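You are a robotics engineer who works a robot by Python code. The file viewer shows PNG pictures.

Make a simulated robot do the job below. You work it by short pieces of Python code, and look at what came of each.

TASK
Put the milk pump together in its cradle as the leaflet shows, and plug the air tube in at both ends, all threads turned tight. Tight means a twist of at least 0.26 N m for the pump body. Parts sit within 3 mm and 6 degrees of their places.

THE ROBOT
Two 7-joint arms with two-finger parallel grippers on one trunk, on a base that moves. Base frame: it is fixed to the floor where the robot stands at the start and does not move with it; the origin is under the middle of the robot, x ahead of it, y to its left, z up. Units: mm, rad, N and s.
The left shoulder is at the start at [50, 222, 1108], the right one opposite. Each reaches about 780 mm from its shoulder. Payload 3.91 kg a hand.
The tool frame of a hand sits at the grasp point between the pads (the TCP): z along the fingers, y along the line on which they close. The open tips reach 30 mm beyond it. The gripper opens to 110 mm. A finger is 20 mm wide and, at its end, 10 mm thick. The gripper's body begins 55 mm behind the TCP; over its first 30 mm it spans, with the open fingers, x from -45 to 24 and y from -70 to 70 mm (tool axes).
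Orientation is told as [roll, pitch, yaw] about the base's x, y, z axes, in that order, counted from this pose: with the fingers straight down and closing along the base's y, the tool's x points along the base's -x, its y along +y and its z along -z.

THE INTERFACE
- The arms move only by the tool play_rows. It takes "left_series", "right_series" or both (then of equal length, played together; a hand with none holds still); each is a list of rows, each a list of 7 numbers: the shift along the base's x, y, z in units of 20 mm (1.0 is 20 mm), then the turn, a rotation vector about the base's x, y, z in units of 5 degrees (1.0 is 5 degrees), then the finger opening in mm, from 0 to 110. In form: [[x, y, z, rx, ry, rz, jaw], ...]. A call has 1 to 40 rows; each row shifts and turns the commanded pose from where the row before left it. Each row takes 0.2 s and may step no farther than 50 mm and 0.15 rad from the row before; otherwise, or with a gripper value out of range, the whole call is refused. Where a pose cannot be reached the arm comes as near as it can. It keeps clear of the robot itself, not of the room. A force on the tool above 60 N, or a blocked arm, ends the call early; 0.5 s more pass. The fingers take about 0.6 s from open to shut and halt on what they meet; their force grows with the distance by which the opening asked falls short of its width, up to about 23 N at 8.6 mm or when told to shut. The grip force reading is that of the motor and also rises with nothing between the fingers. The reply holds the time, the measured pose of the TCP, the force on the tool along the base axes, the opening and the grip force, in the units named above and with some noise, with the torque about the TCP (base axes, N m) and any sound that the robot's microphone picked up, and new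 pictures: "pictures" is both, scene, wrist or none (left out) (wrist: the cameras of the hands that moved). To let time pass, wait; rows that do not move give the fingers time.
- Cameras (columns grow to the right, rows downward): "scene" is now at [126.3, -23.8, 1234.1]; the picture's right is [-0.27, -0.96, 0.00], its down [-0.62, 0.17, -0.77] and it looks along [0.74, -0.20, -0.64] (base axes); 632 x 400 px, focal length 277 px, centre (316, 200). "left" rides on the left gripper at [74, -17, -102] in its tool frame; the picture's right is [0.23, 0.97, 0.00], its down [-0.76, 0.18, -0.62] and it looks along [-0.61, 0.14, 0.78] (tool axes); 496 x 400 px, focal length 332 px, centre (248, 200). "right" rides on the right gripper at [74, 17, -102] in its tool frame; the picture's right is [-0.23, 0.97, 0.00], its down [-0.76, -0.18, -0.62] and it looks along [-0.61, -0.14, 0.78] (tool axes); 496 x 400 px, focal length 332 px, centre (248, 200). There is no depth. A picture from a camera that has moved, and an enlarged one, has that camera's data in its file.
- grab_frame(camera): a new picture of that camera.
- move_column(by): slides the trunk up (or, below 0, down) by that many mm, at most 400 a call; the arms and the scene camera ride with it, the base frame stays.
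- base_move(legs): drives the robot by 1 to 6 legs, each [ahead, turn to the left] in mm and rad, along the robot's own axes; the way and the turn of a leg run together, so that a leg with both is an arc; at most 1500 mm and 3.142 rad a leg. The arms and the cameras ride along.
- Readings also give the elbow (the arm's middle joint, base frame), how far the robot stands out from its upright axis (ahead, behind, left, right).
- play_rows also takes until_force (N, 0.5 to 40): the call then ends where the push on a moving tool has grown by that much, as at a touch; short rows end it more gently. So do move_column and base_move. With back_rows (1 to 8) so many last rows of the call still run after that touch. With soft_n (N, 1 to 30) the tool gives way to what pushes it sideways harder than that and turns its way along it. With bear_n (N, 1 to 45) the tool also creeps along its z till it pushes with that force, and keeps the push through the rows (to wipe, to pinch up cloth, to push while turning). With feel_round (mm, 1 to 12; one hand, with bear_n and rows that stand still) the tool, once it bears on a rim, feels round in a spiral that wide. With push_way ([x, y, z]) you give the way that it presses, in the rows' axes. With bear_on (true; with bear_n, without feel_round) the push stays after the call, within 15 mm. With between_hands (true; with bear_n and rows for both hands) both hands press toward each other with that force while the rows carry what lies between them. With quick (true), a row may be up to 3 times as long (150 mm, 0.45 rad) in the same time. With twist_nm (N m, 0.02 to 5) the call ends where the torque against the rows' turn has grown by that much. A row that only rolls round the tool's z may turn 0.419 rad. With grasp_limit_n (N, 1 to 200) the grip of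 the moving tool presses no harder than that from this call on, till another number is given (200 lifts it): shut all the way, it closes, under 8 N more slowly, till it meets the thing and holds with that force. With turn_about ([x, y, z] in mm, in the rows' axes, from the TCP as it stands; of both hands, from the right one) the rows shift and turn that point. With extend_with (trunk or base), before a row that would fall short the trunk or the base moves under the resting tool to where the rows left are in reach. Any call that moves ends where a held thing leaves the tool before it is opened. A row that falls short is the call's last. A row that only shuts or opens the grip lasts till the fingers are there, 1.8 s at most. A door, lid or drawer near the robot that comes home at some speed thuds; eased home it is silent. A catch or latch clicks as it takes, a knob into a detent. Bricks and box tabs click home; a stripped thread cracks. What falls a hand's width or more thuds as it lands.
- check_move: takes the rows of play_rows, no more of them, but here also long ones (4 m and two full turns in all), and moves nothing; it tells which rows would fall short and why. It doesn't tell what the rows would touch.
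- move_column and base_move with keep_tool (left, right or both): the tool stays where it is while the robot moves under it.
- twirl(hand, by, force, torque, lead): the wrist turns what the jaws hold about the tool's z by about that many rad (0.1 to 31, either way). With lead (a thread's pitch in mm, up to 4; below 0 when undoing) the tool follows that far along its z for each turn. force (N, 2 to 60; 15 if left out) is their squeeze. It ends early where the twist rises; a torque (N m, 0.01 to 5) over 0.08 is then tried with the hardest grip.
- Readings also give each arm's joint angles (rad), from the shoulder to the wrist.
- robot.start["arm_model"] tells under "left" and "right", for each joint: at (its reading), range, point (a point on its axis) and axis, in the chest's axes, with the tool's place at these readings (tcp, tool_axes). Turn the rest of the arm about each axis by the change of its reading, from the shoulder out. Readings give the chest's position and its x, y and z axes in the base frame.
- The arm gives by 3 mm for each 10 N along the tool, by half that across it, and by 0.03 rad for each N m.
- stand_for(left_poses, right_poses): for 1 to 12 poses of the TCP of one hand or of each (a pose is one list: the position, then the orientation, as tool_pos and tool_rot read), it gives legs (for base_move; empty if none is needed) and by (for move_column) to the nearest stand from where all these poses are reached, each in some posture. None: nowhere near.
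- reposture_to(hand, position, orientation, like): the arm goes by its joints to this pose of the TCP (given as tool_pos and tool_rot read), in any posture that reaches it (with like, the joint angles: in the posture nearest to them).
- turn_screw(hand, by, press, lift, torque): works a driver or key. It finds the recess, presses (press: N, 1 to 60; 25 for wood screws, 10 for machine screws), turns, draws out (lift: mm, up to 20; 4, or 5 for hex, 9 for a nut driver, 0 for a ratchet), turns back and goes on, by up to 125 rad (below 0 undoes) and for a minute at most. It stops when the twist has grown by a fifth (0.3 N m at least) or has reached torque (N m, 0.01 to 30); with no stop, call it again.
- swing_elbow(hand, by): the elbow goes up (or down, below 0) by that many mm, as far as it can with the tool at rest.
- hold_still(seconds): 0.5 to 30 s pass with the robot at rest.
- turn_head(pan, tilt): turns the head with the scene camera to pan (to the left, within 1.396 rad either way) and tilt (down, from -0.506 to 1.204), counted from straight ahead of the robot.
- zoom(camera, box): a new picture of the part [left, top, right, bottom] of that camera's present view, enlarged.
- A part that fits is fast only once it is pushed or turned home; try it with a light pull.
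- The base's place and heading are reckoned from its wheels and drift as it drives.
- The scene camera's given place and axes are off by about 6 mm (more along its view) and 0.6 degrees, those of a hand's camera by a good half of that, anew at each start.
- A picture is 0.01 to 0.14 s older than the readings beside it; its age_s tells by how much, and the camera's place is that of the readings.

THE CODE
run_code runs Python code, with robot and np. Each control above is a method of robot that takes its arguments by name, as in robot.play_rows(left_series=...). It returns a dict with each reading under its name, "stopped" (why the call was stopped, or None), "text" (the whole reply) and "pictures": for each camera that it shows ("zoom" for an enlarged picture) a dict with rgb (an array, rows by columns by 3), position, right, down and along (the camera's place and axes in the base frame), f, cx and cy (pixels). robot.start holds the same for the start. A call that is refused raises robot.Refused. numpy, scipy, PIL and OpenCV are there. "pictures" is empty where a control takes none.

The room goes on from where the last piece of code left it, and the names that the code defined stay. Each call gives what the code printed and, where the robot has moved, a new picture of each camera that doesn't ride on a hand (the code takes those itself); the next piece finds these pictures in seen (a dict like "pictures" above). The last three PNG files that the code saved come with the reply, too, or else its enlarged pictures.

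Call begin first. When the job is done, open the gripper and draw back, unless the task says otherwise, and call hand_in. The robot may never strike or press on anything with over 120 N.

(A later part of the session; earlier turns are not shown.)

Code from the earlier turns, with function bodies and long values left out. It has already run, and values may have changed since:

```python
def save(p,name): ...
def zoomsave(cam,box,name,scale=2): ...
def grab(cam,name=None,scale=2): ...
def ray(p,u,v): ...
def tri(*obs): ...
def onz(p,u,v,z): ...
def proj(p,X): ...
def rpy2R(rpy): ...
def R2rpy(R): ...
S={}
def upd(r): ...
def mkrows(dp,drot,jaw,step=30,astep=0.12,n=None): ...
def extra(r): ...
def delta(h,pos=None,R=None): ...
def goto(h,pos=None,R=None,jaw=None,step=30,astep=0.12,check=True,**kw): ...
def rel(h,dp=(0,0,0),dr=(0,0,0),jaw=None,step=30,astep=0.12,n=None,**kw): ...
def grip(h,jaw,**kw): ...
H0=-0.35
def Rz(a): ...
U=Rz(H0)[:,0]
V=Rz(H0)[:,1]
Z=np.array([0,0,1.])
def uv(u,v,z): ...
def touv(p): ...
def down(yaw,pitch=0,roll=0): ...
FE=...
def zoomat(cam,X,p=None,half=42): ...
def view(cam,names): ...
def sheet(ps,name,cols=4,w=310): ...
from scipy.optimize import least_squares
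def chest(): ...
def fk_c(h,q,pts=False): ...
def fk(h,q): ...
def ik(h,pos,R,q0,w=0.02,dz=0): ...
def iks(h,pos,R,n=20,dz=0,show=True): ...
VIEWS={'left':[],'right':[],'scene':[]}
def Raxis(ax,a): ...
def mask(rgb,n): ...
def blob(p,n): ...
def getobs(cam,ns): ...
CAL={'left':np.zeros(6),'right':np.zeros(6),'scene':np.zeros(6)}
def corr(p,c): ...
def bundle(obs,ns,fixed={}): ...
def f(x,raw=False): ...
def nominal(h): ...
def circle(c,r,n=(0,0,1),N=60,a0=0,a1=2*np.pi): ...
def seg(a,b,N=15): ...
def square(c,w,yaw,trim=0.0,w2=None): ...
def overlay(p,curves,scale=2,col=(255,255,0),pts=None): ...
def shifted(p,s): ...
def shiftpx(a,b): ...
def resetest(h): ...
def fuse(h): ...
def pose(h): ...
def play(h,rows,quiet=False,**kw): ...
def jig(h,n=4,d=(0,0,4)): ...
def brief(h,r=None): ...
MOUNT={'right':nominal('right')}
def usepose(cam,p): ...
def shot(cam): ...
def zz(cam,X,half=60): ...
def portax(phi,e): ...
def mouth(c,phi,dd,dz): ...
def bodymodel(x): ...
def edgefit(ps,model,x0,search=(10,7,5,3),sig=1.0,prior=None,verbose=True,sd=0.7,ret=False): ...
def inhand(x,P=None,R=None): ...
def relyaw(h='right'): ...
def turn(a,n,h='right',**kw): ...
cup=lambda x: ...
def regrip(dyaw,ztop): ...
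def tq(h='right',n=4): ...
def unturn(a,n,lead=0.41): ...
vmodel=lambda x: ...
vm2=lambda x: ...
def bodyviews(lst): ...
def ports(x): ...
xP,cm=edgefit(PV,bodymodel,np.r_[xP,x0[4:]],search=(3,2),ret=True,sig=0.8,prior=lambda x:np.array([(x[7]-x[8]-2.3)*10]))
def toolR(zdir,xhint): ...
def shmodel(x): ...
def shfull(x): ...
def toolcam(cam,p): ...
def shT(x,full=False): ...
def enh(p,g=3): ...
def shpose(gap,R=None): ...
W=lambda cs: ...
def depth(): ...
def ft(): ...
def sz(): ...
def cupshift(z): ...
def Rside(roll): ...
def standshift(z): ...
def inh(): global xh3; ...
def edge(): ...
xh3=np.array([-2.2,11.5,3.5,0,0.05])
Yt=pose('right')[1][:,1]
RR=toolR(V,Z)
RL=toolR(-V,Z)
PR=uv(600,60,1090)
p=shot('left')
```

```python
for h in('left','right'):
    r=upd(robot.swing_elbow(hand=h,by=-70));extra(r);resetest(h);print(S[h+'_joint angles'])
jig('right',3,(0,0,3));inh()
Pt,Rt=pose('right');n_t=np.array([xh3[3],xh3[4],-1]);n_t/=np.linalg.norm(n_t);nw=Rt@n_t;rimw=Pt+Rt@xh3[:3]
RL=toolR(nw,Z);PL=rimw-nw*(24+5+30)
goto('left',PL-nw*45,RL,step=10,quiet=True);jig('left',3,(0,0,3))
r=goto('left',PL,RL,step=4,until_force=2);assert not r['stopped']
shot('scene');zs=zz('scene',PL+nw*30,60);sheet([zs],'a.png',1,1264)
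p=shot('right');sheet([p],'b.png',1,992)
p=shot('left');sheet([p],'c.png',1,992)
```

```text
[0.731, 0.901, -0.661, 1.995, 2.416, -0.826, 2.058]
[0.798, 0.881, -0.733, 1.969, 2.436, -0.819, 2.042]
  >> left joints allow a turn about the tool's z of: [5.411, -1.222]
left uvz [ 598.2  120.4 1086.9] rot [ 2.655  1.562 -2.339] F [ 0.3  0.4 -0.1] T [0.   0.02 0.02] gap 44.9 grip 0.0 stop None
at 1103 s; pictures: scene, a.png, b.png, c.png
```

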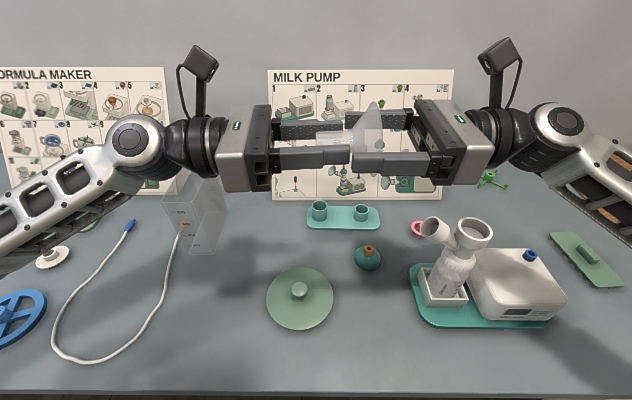

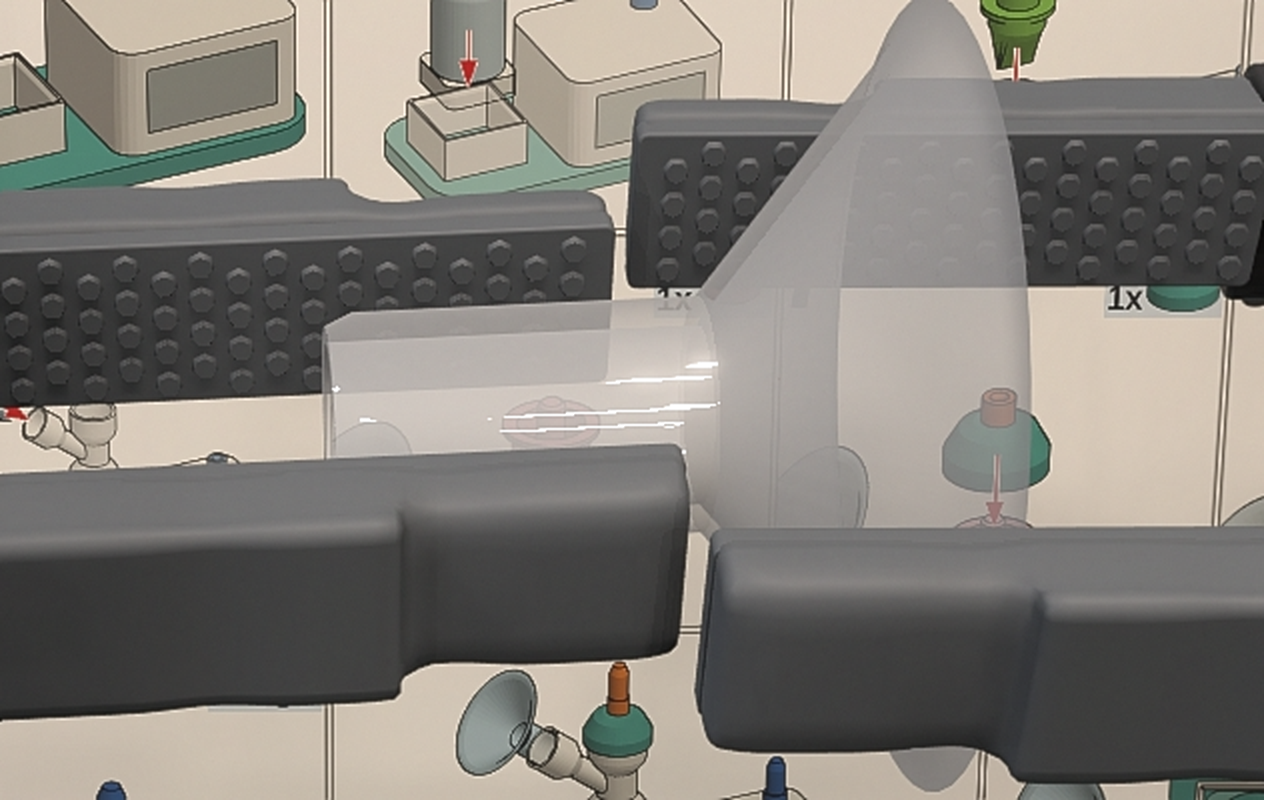

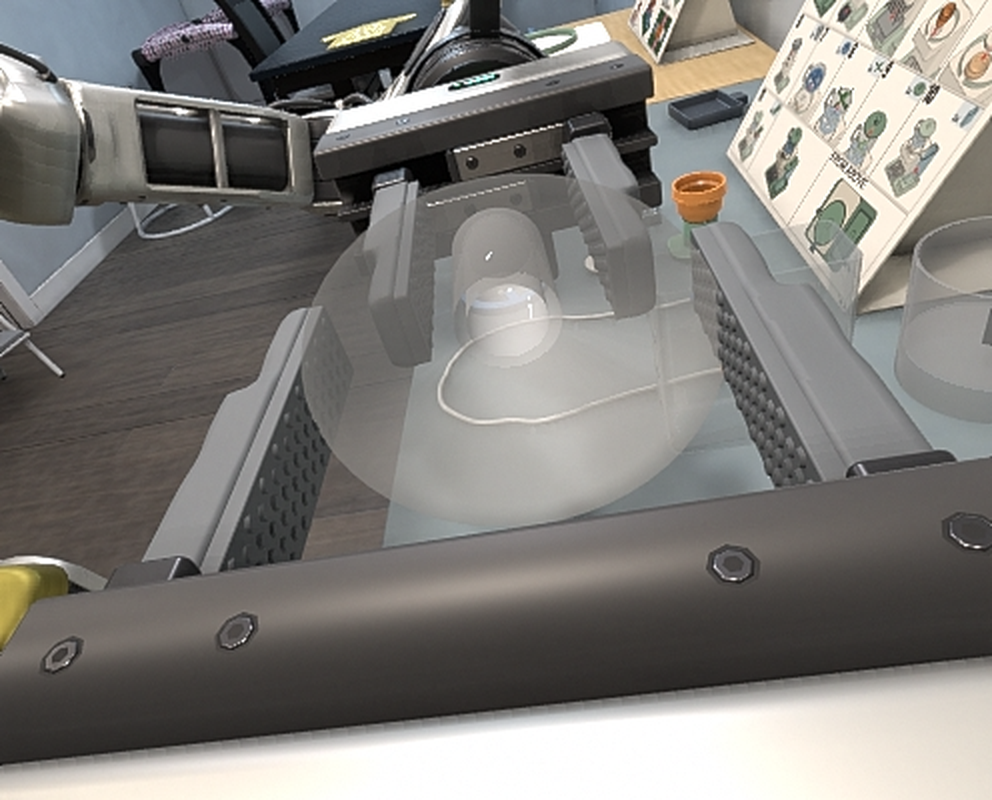

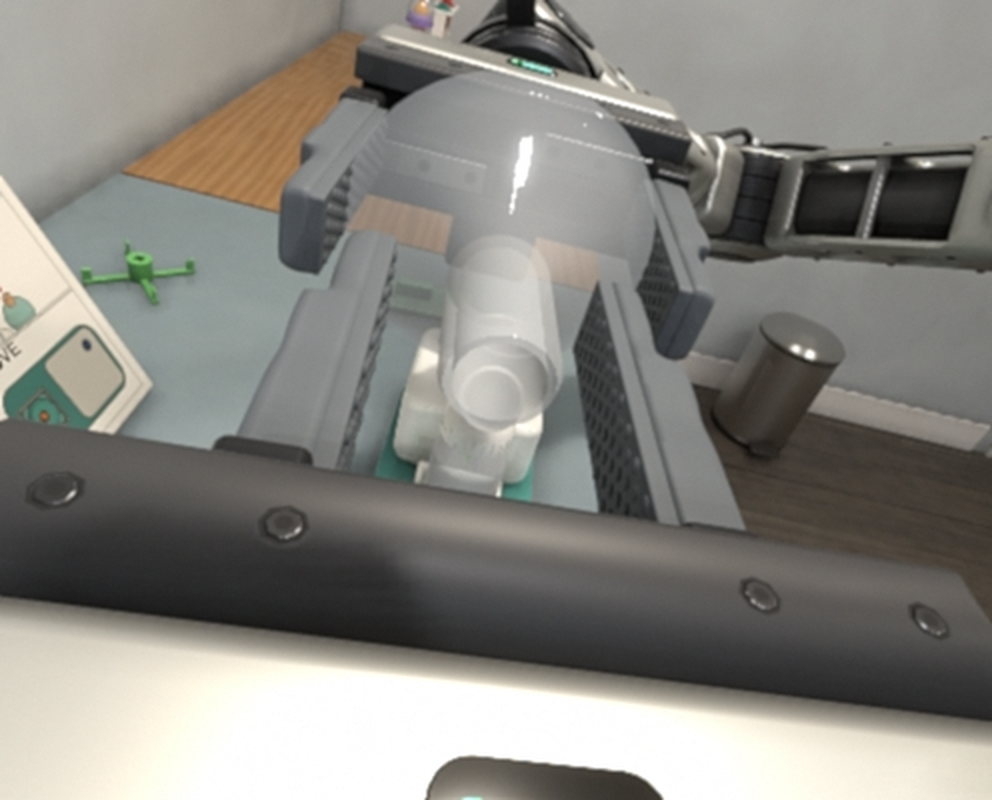

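```python
grip('left',0,grasp_limit_n=4);brief('right')
Yl=pose('left')[1][:,1]
T,F=tq('left');print(F@Yl)
if abs(F@Yl)>1.5: rel('left',Yl*np.clip(F@Yl*0.3,-1.5,1.5))
grip('left',0,grasp_limit_n=20);brief('right')
Yt=pose('right')[1][:,1]
for g in (85.5,89.5,93.5,97.5):
    rel('right',-Yt*2,jaw=g,n=2,quiet=True);print(S['right_finger_gap'],S['right_contact_force']@Yt,S['left_contact_force']@Yt);xh3[1]+=2
print(edge())
for i in range(10):
    rel('right',Yt*1.0,quiet=True);print(i,S['right_finger_gap'],'%.1f %.1f'%(S['right_contact_force']@Yt,S['left_contact_force']@Yt),S['left_finger_gap'],edge())
    if abs(S['right_contact_force']@Yt)>16: break
shot('scene');zs=zz('scene',PL+nw*30,60);sheet([zs],'a.png',1,1264)
p=shot('right');sheet([overlay(toolcam('right',p),shT(np.r_[xh3,24,12.47]))],'b.png',1,992)
```

```text
>> left joints allow a turn about the tool's z of: [5.411, -1.222]
left uvz [ 598.3  120.3 1086.9] rot [ 2.582  1.559 -2.418] F [-2.   1.2  0.7] T [-0.01 -0.05 -0.05] gap 24.9 grip 5.0 stop None
right uvz [ 600.8   58.7 1089.4] rot [-0.972  1.57  -2.895] F [ 2.3 -0.4 -0.5] T [-0.04 -0.07 -0.12] gap 81.8 grip 4.6 stop None
2.550085567103591
  >> left joints allow a turn about the tool's z of: [5.411, -1.222]
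left uvz [ 597.6  120.2 1086.8] rot [ 2.59   1.559 -2.408] F [-2.2  0.6 -1. ] T [-0.01 -0.01  0.  ] gap 24.9 grip 5.4 stop None
  >> left joints allow a turn about the tool's z of: [5.411, -1.222]
left uvz [ 597.7  120.2 1086.9] rot [ 2.417  1.561 -2.582] F [-2.9  0.9 -0.3] T [ 0.05  0.02 -0.05] gap 24.6 grip 18.4 stop None
right uvz [ 600.8   58.7 1089.4] rot [-1.667  1.569  2.696] F [ 2.4 -0.7  0.7] T [ 0.04  0.   -0.13] gap 81.8 grip 4.5 stop None
85.7 0.9185255511752648 -1.9642046674243863
90.1 1.0318888259864998 -1.0422145265637432
93.3 0.8504593859346858 -0.2977697319861736
97.3 0.5953951060687899 -1.0242991407631923
edge depth 2.50 at z 5.8, lean 0.067
0 97.3 1.0 -0.7 24.6 edge depth 2.50 at z 5.7, lean 0.066
1 97.0 -1.1 0.3 24.6 edge depth 2.48 at z 5.6, lean 0.065
2 96.7 -1.6 2.5 24.6 edge depth 2.53 at z 5.7, lean 0.068
3 96.4 -3.3 3.1 24.6 edge depth 2.50 at z 5.8, lean 0.075
4 96.5 -4.8 4.9 24.6 edge depth 2.30 at z 5.7, lean 0.075
5 96.5 -4.3 3.9 24.6 edge depth 2.31 at z 5.7, lean 0.076
6 96.0 -6.0 5.5 24.6 edge depth 2.50 at z 5.7, lean 0.077
7 96.0 -5.3 5.9 24.6 edge depth 2.39 at z 5.8, lean 0.082
8 95.6 -6.2 7.0 24.6 edge depth 2.56 at z 5.7, lean 0.083
9 95.5 -7.0 7.3 24.6 edge depth 2.63 at z 5.7, lean 0.083
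at 1118 s; pictures: scene, a.png, b.png
```

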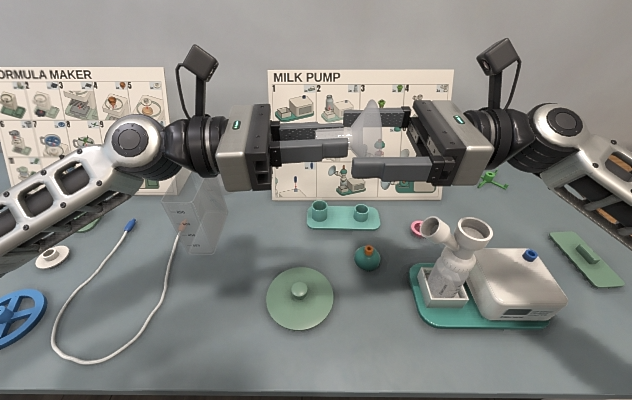

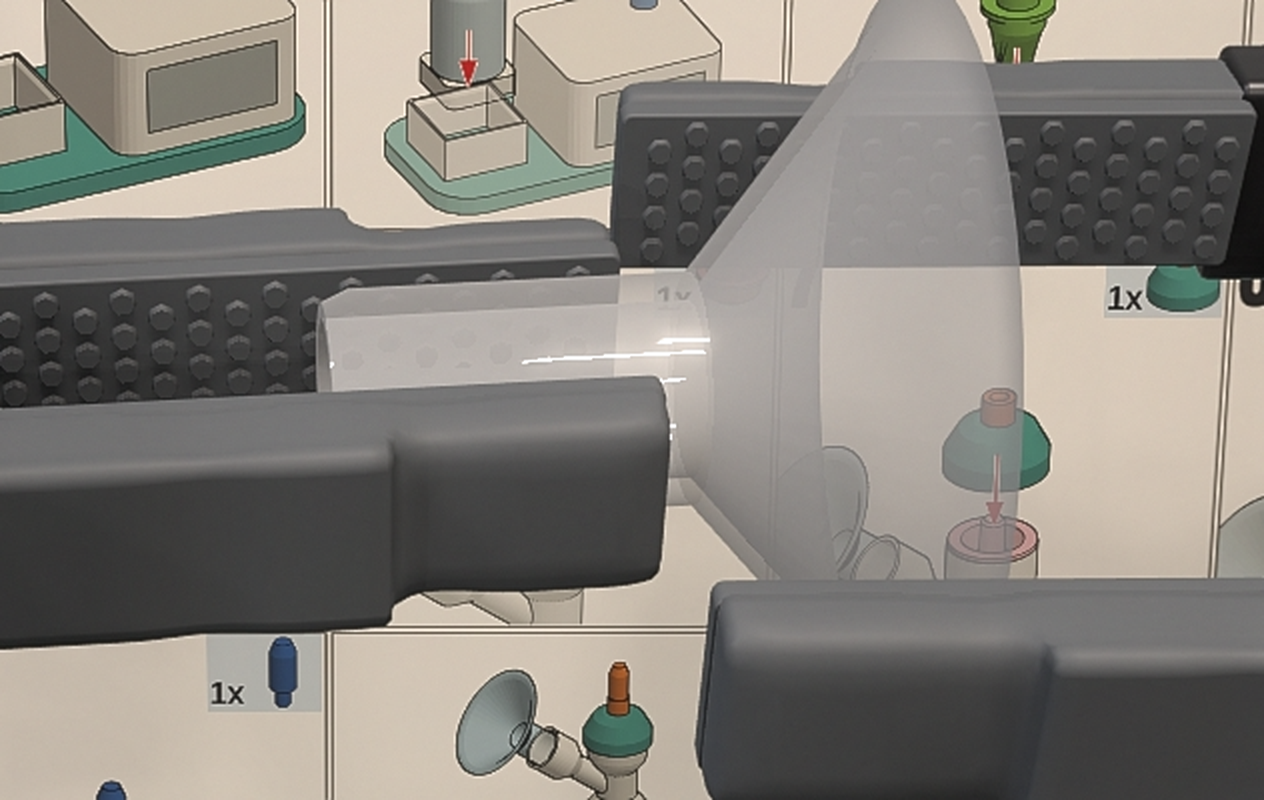

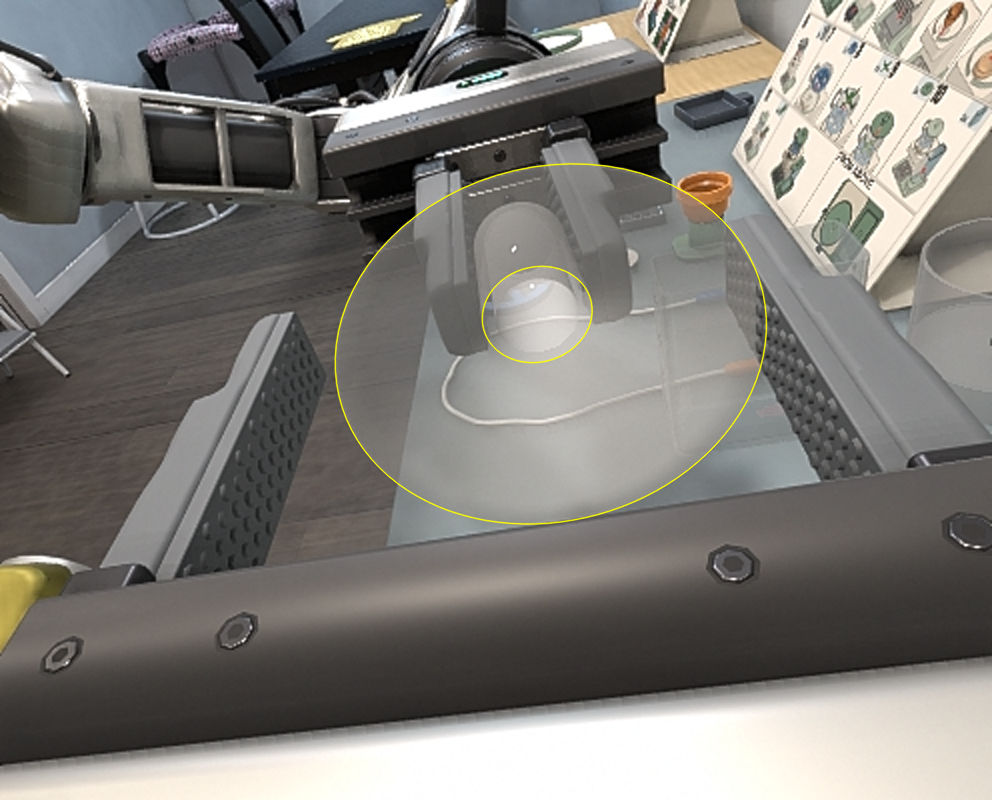

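```python
def st(): print(S['right_finger_gap'],'%.1f %.1f'%(S['right_contact_force']@Yt,S['left_contact_force']@Yt),S['left_finger_gap'],edge())
for g in (101.5,105.5,109.5):
    rel('right',(0,0,0),jaw=g,n=2,quiet=True);xh3[1]+=1.5;st()
    if abs(S['right_contact_force']@Yt)<3: break
if abs(S['right_contact_force']@Yt)>3:
    for a in (0.12,-0.24,0.24,-0.24,0.12):
        Pt,Rt=pose('right');hinge=Rt@[-2,55,5.8]
        rel('right',(0,0,0),Rt[:,2]*a,astep=0.04,quiet=True,turn_about=[float(a) for a in hinge]);st()
        if abs(S['right_contact_force']@Yt)<3: break
shot('scene');zs=zz('scene',PL+nw*30,60);sheet([zs],'a.png',1,1264)
p=shot('right');sheet([overlay(toolcam('right',p),shT(np.r_[xh3,24,12.47]))],'b.png',1,992)
```

```text
100.2 -5.2 6.2 24.6 edge depth 2.49 at z 5.8, lean 0.076
104.2 -5.8 5.1 24.6 edge depth 2.54 at z 5.8, lean 0.074
108.4 -5.8 5.1 24.6 edge depth 2.44 at z 5.7, lean 0.069
109.6 -0.2 -0.9 24.6 edge depth 1.47 at z 4.1, lean 0.085
at 1124 s; pictures: scene, a.png, b.png
```

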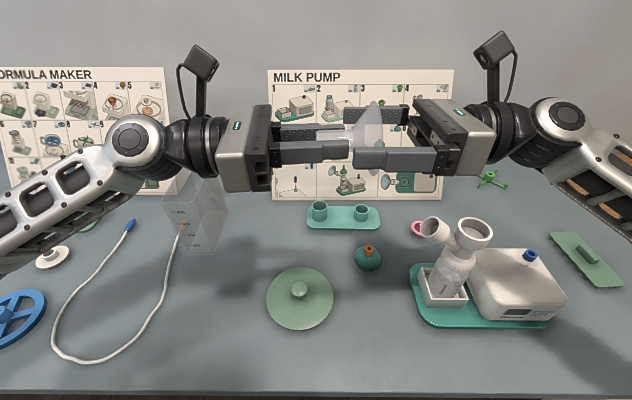

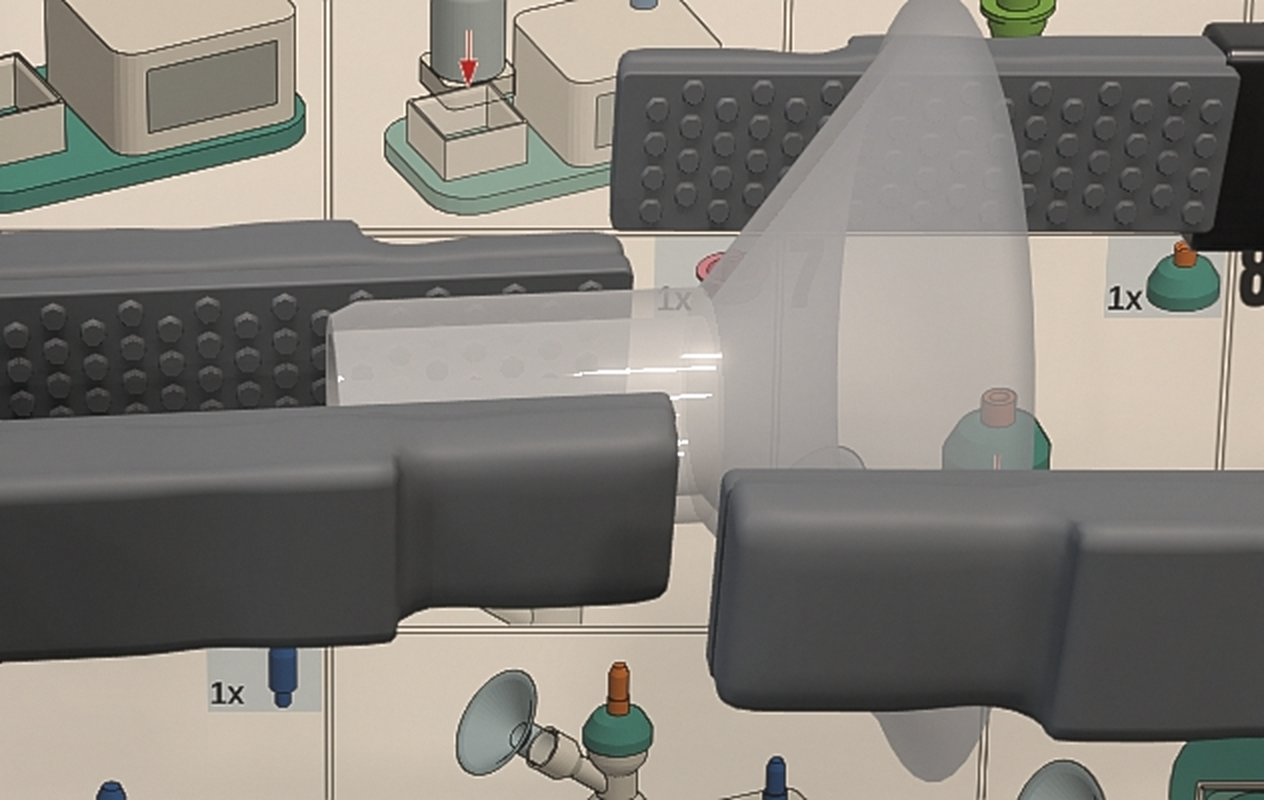

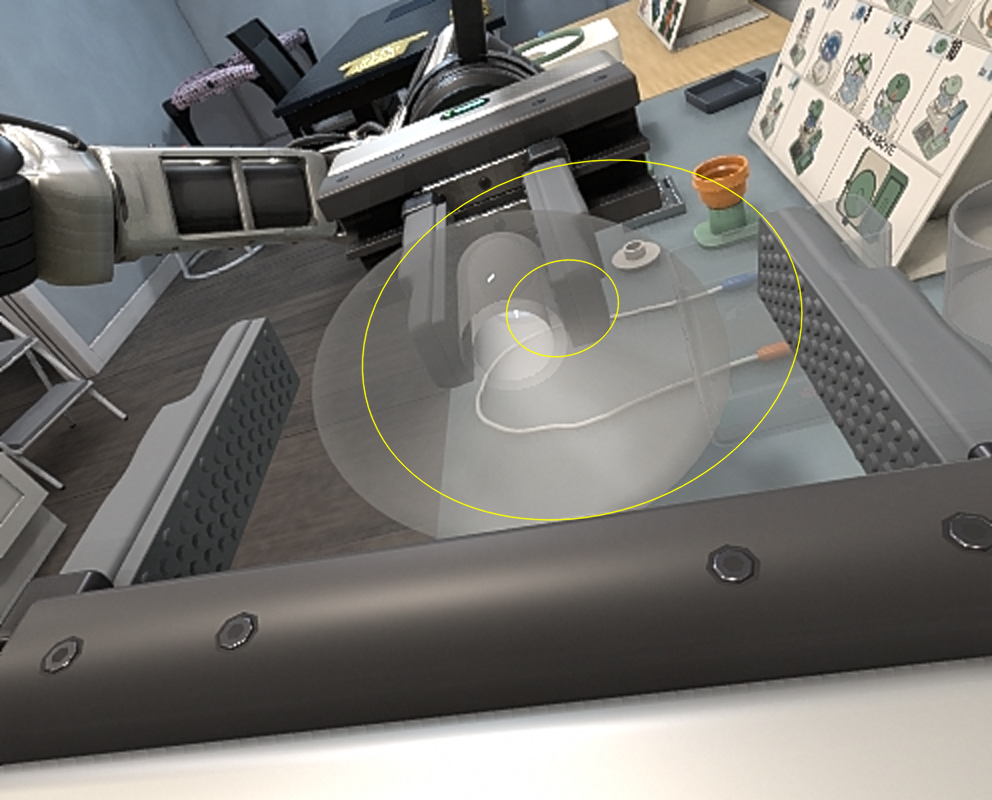

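```python
goto('right',None,RR,quiet=True);jig('right',2,(0,0,2))
shot('right');z=robot.zoom(camera='right',box=[100,40,400,282])['pictures']['zoom'];zt=toolcam('right',z)
Pl,Rl=pose('left');Pt,Rt=pose('right');c0=Rt.T@(Pl+Rl@[0,0,59]-Pt);n0=Rt.T@Rl[:,2];print(c0,n0)
xh3=edgefit([zt],lambda x:shT(np.r_[x,24,12.47]),np.r_[c0,n0[:2]],search=(14,10,7,5,3,2),sd=0.01)
sheet([overlay(enh(zt,2),shT(np.r_[xh3,24,12.47],True))],'a.png',1,992)
```

```text
[-8.55  -1.278  2.416] [ 0.007  0.066 -0.998]
fit [-8.434  1.001  2.018  0.003  0.073] median res px 0.22 n 118 shifts [-0.  0.]
at 1127 s; pictures: scene, a.png
```

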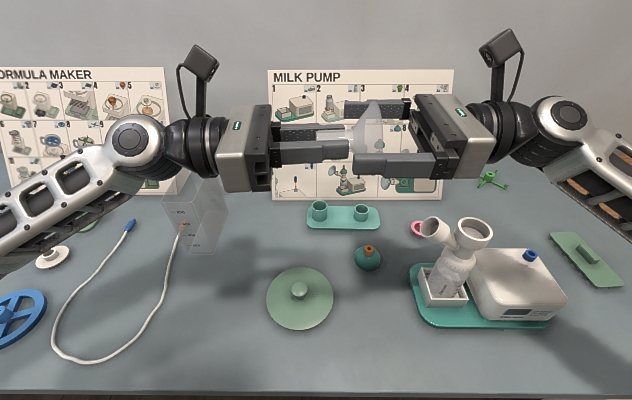

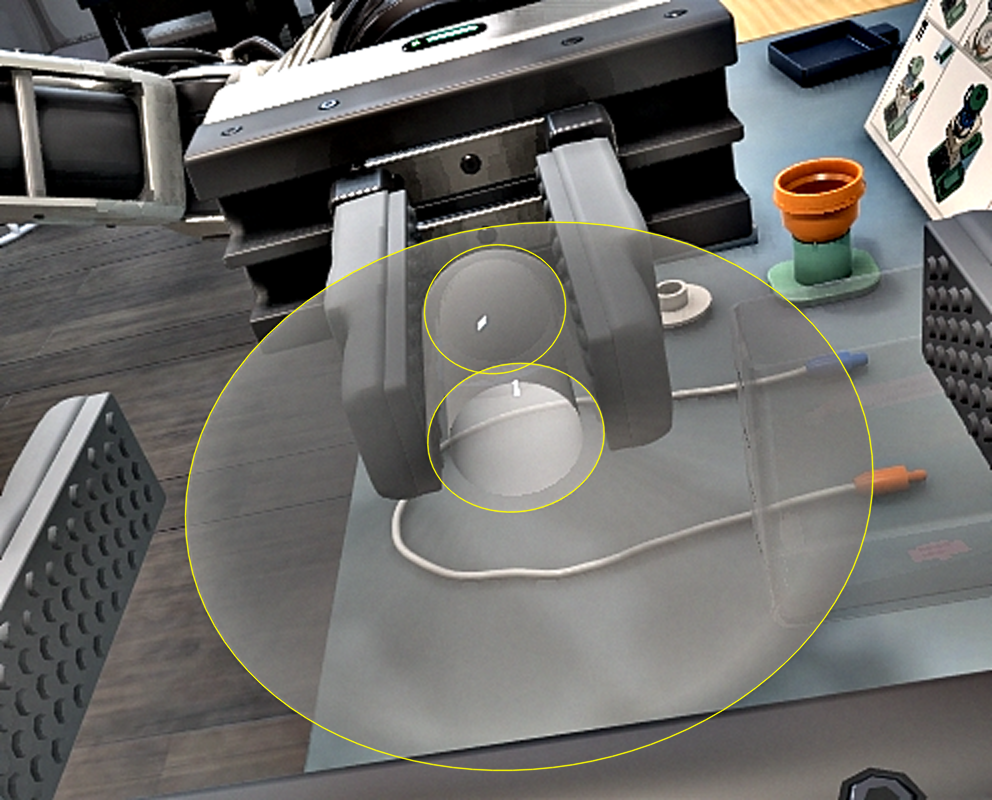

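```python
n_t=np.array([xh3[3],xh3[4],-1]);n_t/=np.linalg.norm(n_t);nw=Rt@n_t;rimw=Pt+Rt@xh3[:3]
R2=toolR(-nw,Z);goto('right',rimw-R2@[0,0.3,12],R2,step=5,astep=0.03,quiet=True)
xh3=np.array([0,0.3,12,0,0]);shot('right');print(edge(),xh3)
Pt,Rt=pose('right');rel('right',Rt@[xh3[0],xh3[1]-0.3,0],quiet=True)
grip('right',90,quiet=True);grip('right',0,grasp_limit_n=5);brief('left');xh3[:2]=[0,0.3];print(edge(),xh3)
assert 82<S['right_finger_gap']<85
grip('left',32,quiet=True);grip('left',46,quiet=True);print(edge(),xh3)
rel('left',-pose('left')[1][:,2]*70,step=8,quiet=True);print(edge(),xh3);brief('right')
p=shot('right');sheet([overlay(toolcam('right',p),shT(np.r_[xh3,24,12.47]))],'b.png',1,992)
```

```text
edge depth -12.57 at z 11.7, lean 0.001 [ 0.255  0.231 11.673  0.005  0.001]
  >> right joints allow a turn about the tool's z of: [1.222, -5.411]
right uvz [ 603.9   49.2 1088. ] rot [ 0.297  1.568 -1.553] F [ 0.6 -0.5  0. ] T [0.   0.02 0.  ] gap 83.1 grip 3.4 stop None
left uvz [ 597.7  120.2 1086.9] rot [ 2.521  1.561 -2.473] F [-0.1 -0.8 -0.1] T [-0.02 -0.04  0.01] gap 24.6 grip 17.9 stop None
edge depth 0.89 at z 12.4, lean -0.001 [ 0.243  0.436 12.469  0.003 -0.001]
edge depth 0.90 at z 12.5, lean 0.001 [ 0.226  0.449 12.484  0.002  0.001]
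edge depth 0.90 at z 12.5, lean 0.001 [ 0.227  0.451 12.453  0.002  0.001]
right uvz [ 603.9   49.2 1088. ] rot [ 0.309  1.567 -1.541] F [ 0.  -0.5  0. ] T [-0.01  0.    0.01] gap 83.1 grip 3.7 stop None
at 1136 s; pictures: scene, b.png
```

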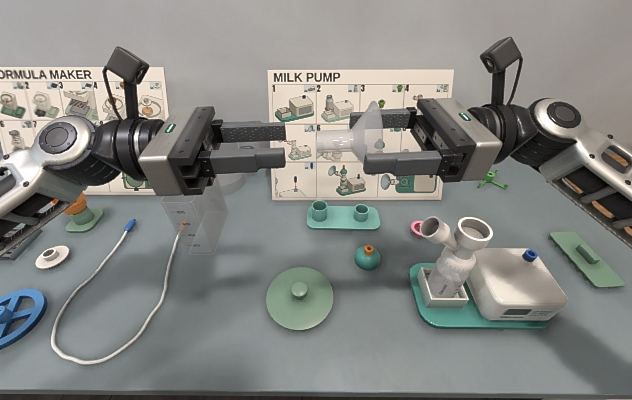

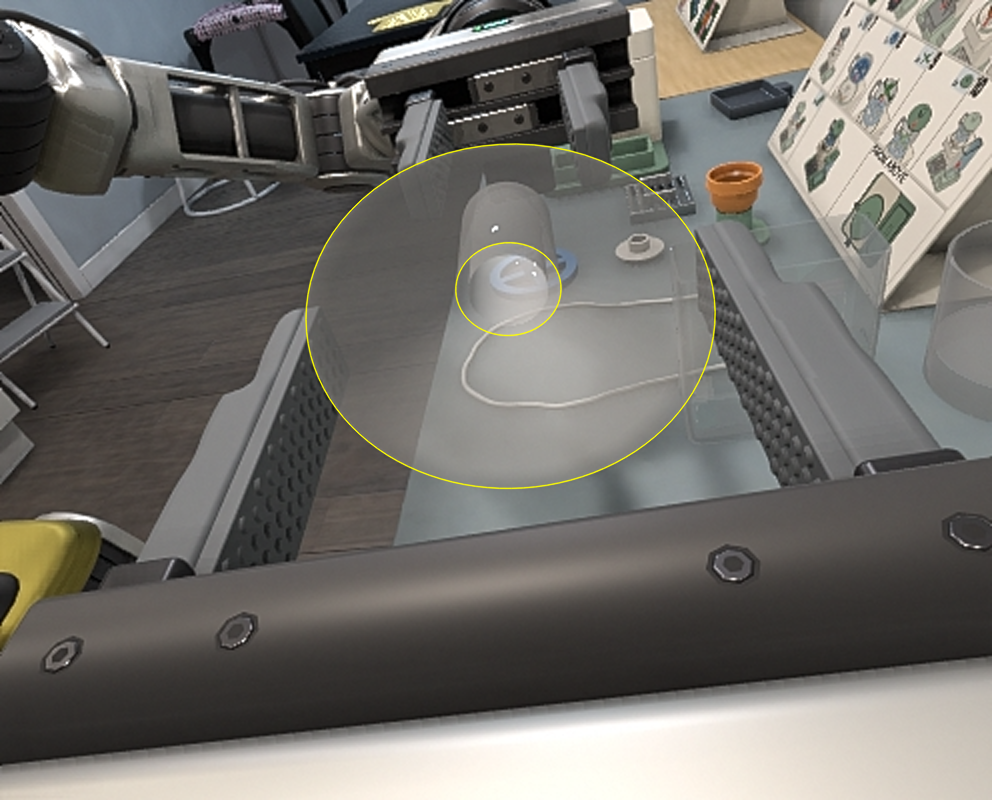

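```python
goto('left',uv(600,330,1090),toolR(-V-Z,Z),quiet=True)
goto('left',uv(600,420,1090),down(H0+1.57),quiet=True);goto('left',uv(580,440,1080),down(H0),quiet=True);print(S['left_joint angles'])
goto('right',uv(600,40,1090),toolR(V-Z,Z),step=12,astep=0.06,quiet=True)
goto('right',uv(620,20,1090),down(H0-1.57),step=12,astep=0.07,quiet=True)
goto('right',uv(720,20,1070),down(H0),step=12,astep=0.07,quiet=True)
ST=uv(768,22.5,810)
goto('right',ST+Z*(76+30),down(H0),step=12,quiet=True);jig('right',3,(0,0,3));print(edge(),xh3)
shot('right');Pt,Rt=pose('right');z2=zz('right',ST,55)
xr=edgefit([z2],lambda x:[circle([x[0],x[1],810],16.36),circle([x[0],x[1],810],14.31)],ST[:2],search=(14,10,7,4,3),sd=0.01);print(touv(np.r_[xr[:2],0]))
sheet([overlay(enh(z2,2),[circle([*xr[:2],810],16.36),circle([*xr[:2],810],14.31)]+W(shT(np.r_[xh3,24,12.47],True)))],'a.png',1,992)
n_t=np.array([xh3[3],xh3[4],-1]);n_t/=np.linalg.norm(n_t);tip_t=xh3[:3]-64*n_t
ST=np.r_[xr,810];tip=Pt+Rt@tip_t;print(touv(tip),touv(ST-tip))
```

```text
[1.817, 1.189, -1.361, 1.918, 1.82, -1.944, 0.792]
edge depth 0.90 at z 12.4, lean 0.001 [ 0.287  0.448 12.413  0.005  0.001]
fit [ 730.166 -242.921] median res px 0.21 n 69 shifts [0. 0.]
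[769.195  22.18    0.   ]
[768.71   24.045 837.51 ] [  0.486  -1.866 -27.51 ]
at 1161 s; pictures: scene, a.png
```

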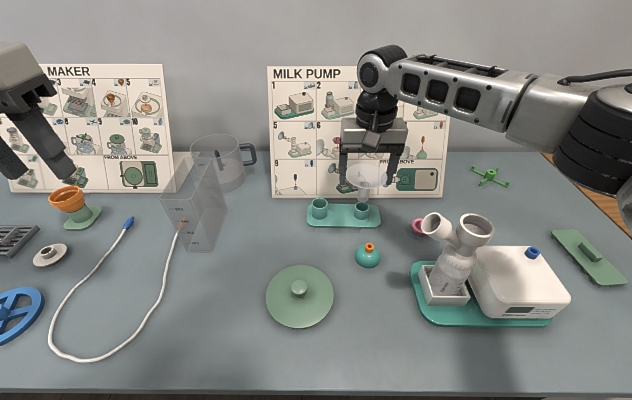

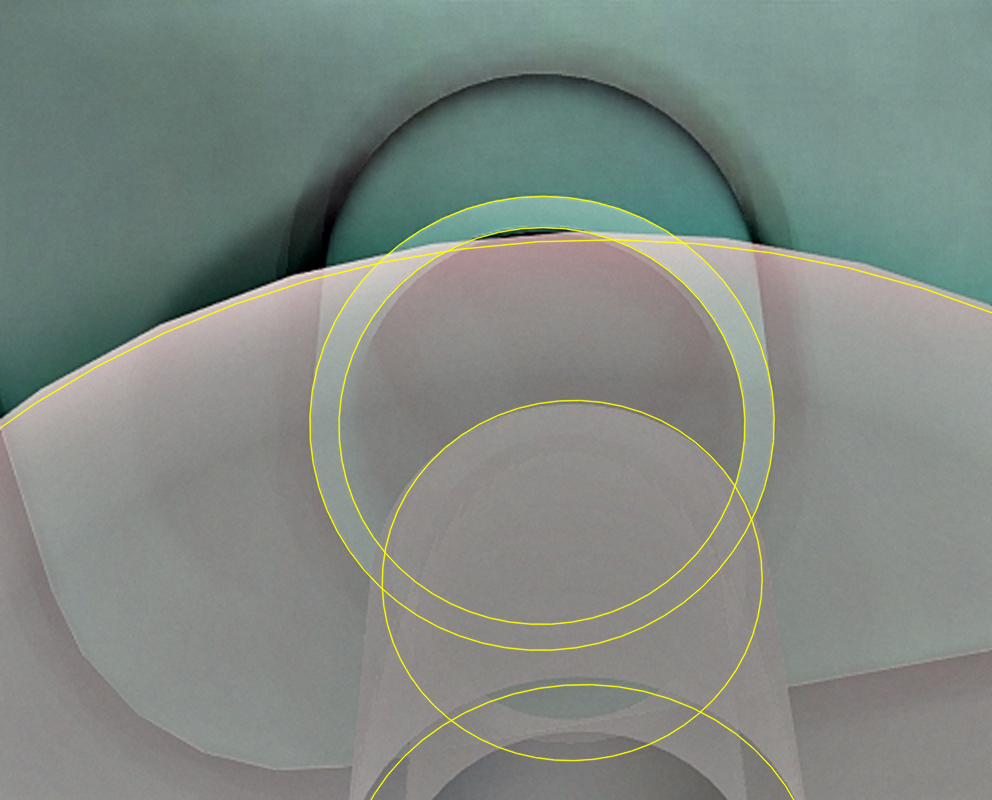

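```python
rel('right',np.r_[(ST-tip)[:2],0],quiet=True)
r=rel('right',(0,0,-54),step=2,until_force=2);print(edge(),xh3)
grip('right',90,quiet=True);print(edge(),xh3)
grip('right',102,quiet=True);print(edge(),xh3)
rel('right',(0,0,8),step=2,quiet=True);xh3[2]+=8;print(edge(),xh3)
p=shot('right');sheet([overlay(toolcam('right',p),shT(np.r_[xh3,24,12.47]))],'b.png',1,992)
```

```text
>> right joints allow a turn about the tool's z of: [2.269, -3.665] | stopped in row 27 (right hand): the force on the tool changed by as much as was asked; the commanded pose now lies on the row's line, as far along as the tool got
right uvz [769.1  22.5 864.1] rot [ 0.002 -0.003 -0.348] F [-0.8  0.4  0.5] T [ 0.    0.   -0.01] gap 83.1 grip 3.2 stop stopped in row 27 (right hand): the force on the tool changed by as much as was asked; the commanded pose now lies on the row's line, as far along as the tool got
edge depth 0.89 at z 12.2, lean -0.001 [ 0.28   0.442 12.267 -0.002 -0.001]
edge depth -2.61 at z 12.2, lean -0.001 [ 0.324  0.44  12.233 -0.002 -0.001]
edge depth -8.63 at z 12.3, lean -0.001 [ 0.324  0.42  12.3   -0.001 -0.001]
edge depth -8.70 at z 19.9, lean 0.001 [ 0.326  0.346 19.844 -0.003  0.001]
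at 1171 s; pictures: scene, b.png
```

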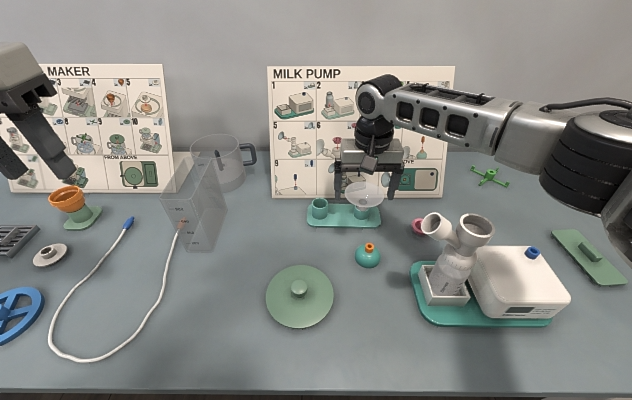

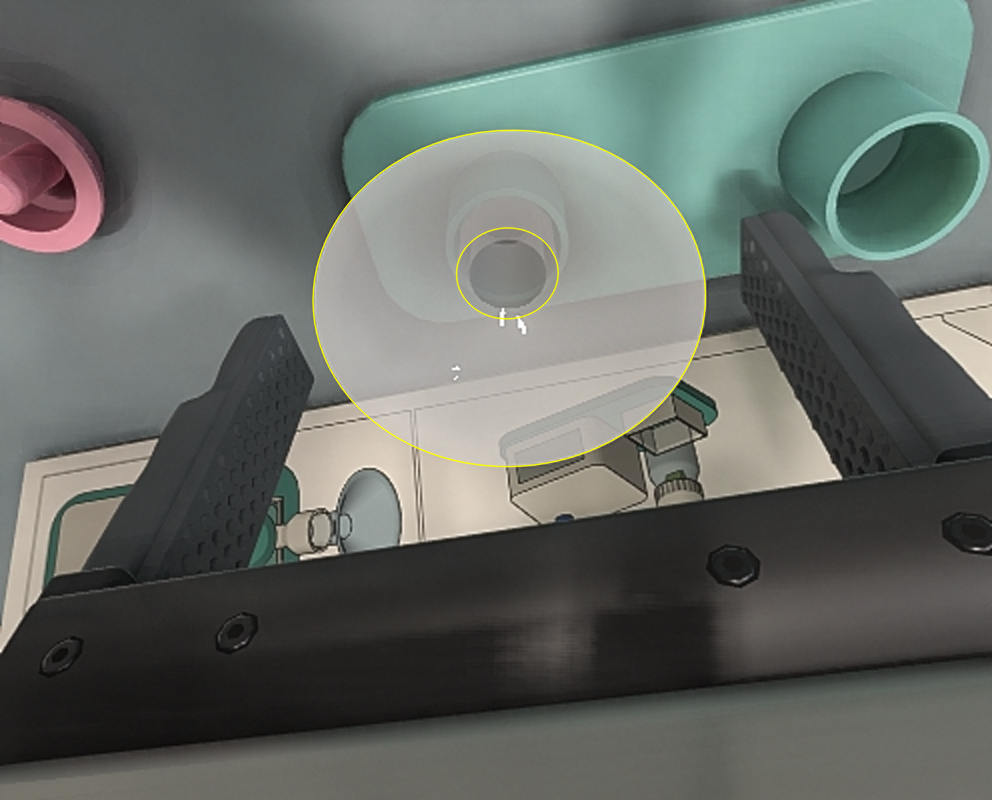

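```python
rel('right',(0,0,60),step=10,quiet=True);rel('right',(0,0,140),step=25,quiet=True)
goto('right',uv(660,-220,1080),down(H0+0.3),quiet=True)
goto('left',uv(520,520,1100),down(H0+0.3),quiet=True)
r=upd(robot.base_move(legs=[[0,-0.3]]));print(r['stopped'],S['robot x, y, heading']);extra(r);resetest('left');resetest('right')
r=upd(robot.turn_head(pan=0.15,tilt=0.75))
VIEWS['left']=[]
def view2(cam,ns):
    jig(cam,2);upd(robot.hold_still(seconds=0.5));fuse(cam)
    p=grab(cam);d={'full':usepose(cam,p),'pose':pose(cam),'raw':p}
    for n in ns:
        z=zoomat(cam,FE[n],p)
        if z is not None:d[n]=usepose(cam,z)
    VIEWS[cam].append(d)
for (u,v,z,yaw,tu,tv) in [(650,200,1020,-1.0,0,0),(670,110,940,-1.5,0,0),(720,100,960,-2.1,0,0),(700,60,1030,-1.4,0,0),(590,110,1040,-0.6,0,0),(620,30,1060,0,0,0),(690,60,1050,-0.6,0,0.3),(680,40,1050,0.8,0,0),(690,80,1000,-1.5,-0.35,0),(660,40,1070,-1.5,0.3,0),(650,90,930,-1.3,0,0)]:
    try: goto('left',uv(u,v,z),Raxis(V,tv)@Raxis(U,tu)@down(H0+yaw),jaw=110,quiet=True)
    except RuntimeError as e: print(e);continue
    view2('left',['orange','pink','blue'])
obsL,ims=getobs('left',['orange','blue','pink']);sheet(ims,'a.png',cols=6,w=200)
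sheet([d['full'] for d in VIEWS['left']],'b.png')
```

```text
None [231.5, 51.4, -0.667]
at 1232 s; pictures: scene, a.png, b.png
```

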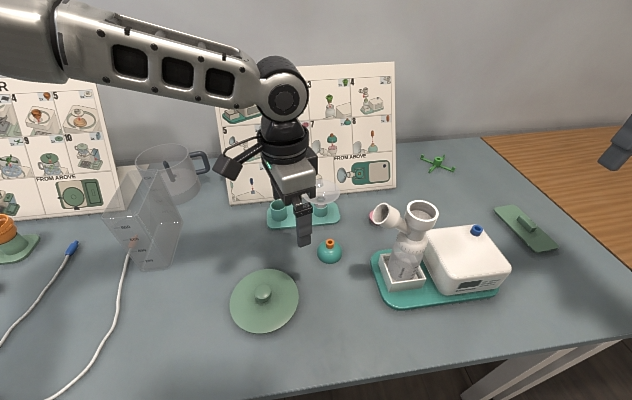

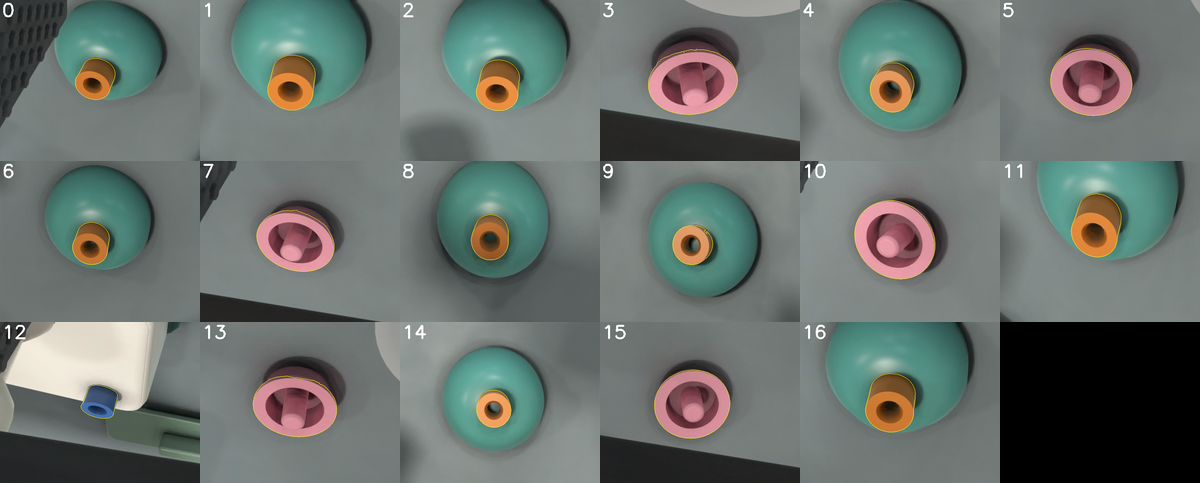

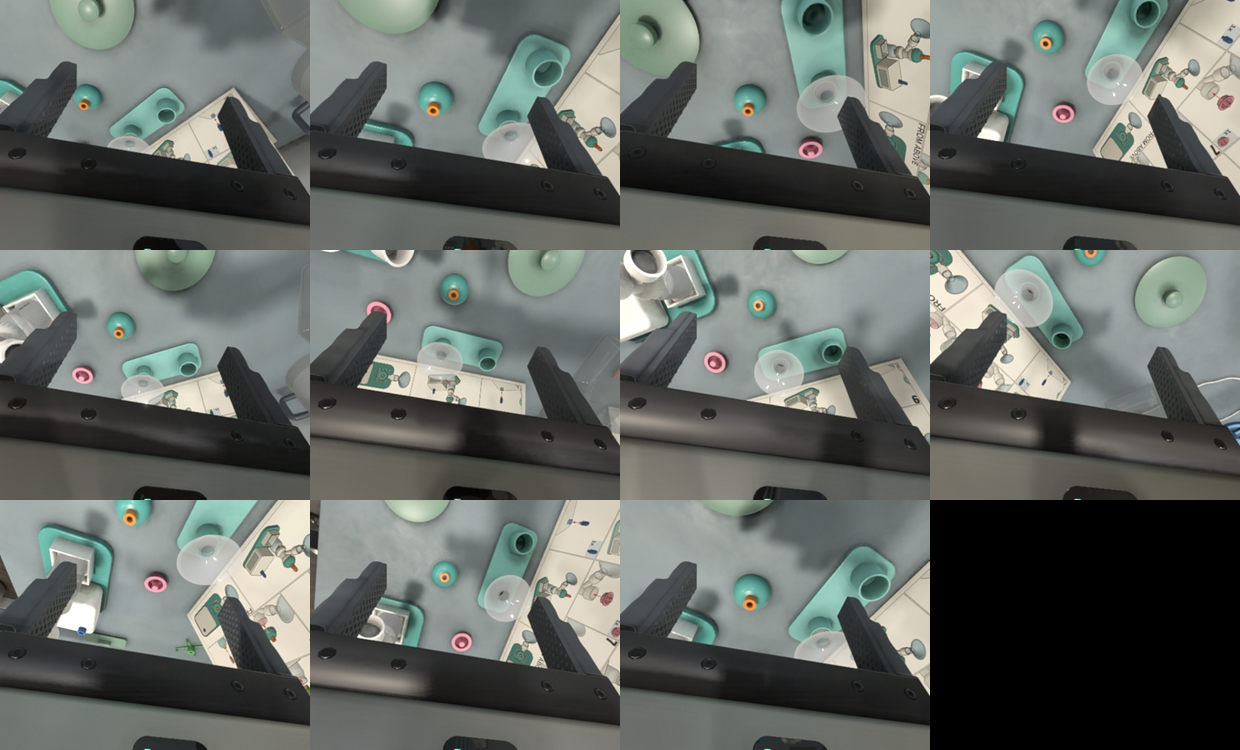

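```python
t=np.mean([d['pose'][1].T@(d['raw']['position']-d['pose'][0]) for d in VIEWS['left']],0)
B=np.mean([d['pose'][1].T@np.stack([d['raw'][k] for k in('right','down','along')],1) for d in VIEWS['left']],0)
print(t,B,MOUNT['left'])
o=[ob for ob in obsL if ob[1]!='blue']
def f(x,raw=False):
    P={'orange':x[6:9],'pink':x[9:12]};e=[]
    for i,n,p,u,v in o:
        oo,d=ray(corr(p,x[:6]),u,v);w=P[n]-oo;e.append(w-d*(w@d))
    if raw: return np.array(e)
    return np.r_[np.ravel(e)/0.4,x[:3]/3,x[3:6]/0.006,(x[8]-810.9)/0.5,(x[11]-792.8)/0.7]
s=least_squares(f,np.r_[np.zeros(6),FE['orange'],FE['pink']],loss='soft_l1',x_scale=np.r_[1,1,1,.003,.003,.003,np.ones(6)])
print(s.x[:3],np.degrees(s.x[3:6]),touv(s.x[6:9]),touv(s.x[9:12]),np.linalg.norm(f(s.x,True),axis=1).round(1),np.sqrt(np.diag(np.linalg.inv(s.jac.T@s.jac))))
CAL['left']=s.x[:6]
```

```text
[  73.802  -17.33  -101.142] [[ 0.227 -0.761 -0.607]
 [ 0.974  0.177  0.142]
 [-0.    -0.623  0.782]] (array([  73.636,  -17.398, -101.763]), array([[ 0.227, -0.761, -0.607],
       [ 0.974,  0.178,  0.141],
       [ 0.   , -0.623,  0.782]]))
[ 1.226  1.806 -4.204] [ 0.07   0.16  -0.164] [655.276  18.557 810.77 ] [ 726.54  -108.72   793.029] [0.3 0.1 0.2 0.1 0.6 0.5 0.6 0.5 0.1 0.2 0.4 0.2 0.  0.9 1.3 0.2] [0.999 1.077 0.876 0.003 0.003 0.002 0.324 0.282 0.452 0.427 0.603 0.591]
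at 1232 s; pictures: none, as the robot has not moved
```

```python
PV=[]
goto('left',uv(640,90,1050),down(H0-1.3),quiet=True)
for (u,v,z,yaw) in [(590,10,1045,-1.75),(540,-10,1055,-1.0),(630,-10,1055,-2.3)]:
    try: goto('left',uv(u,v,z),down(H0+yaw),quiet=True)
    except RuntimeError as e: print(e);continue
    jig('left',2);shot('left');PV.append(zz('left',uv(576,-68,963),115))
x0=xP.copy();x0[:3]+=uv(-0.8,-3,0)
xq,cm=edgefit(PV,lambda x:bodymodel(np.r_[x,xP[4:]]),x0[:4],search=(5,3,2),ret=True,sig=0.8)
xP2,cm=edgefit(PV,bodymodel,np.r_[xq,x0[4:]],search=(3,2),ret=True,sig=0.8,prior=lambda x:np.array([(x[7]-x[8]-2.3)*10]))
print(touv(xP2[:3]),'az',xP2[3]-H0,'elev',np.degrees(xP2[6]))
sheet([overlay(p,ports(xP2)) for p in cm],'a.png',2,620)
goto('left',uv(700,40,1040),down(H0-0.5),quiet=True)
SH=uv(768.2,19.5,851)
goto('left',np.r_[SH[:2],915],down(H0),jaw=102,step=20,quiet=True);jig('left',3)
shot('left');z=zz('left',SH,130)
xs=edgefit([z],lambda x:[circle(x[:3],42,[0,0,1],90)],SH,search=(12,9,6,4,3,2),sd=0.01);print(touv(xs))
sheet([overlay(z,[circle(xs,42)])],'b.png',1,992)
```

```text
fit [ 506.661 -288.942  962.116    1.157] median res px 0.24 n 657 shifts [-0.5 -0.1 -0.7  0.3  0.4 -0.7]
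fit [ 506.667 -288.964  962.086    1.157   61.655    0.218    0.659   16.566   14.109] median res px 0.21 n 654 shifts [-0.5 -0.1 -0.7  0.3  0.4 -0.7]
[575.034 -97.71  962.086] az 1.5071371310951833 elev 37.78094841565937
fit [ 728.785 -247.092  850.843] median res px 0.23 n 92 shifts [-0.  0.]
[769.328  17.787 850.843]
at 1257 s; pictures: scene, a.png, b.png
```

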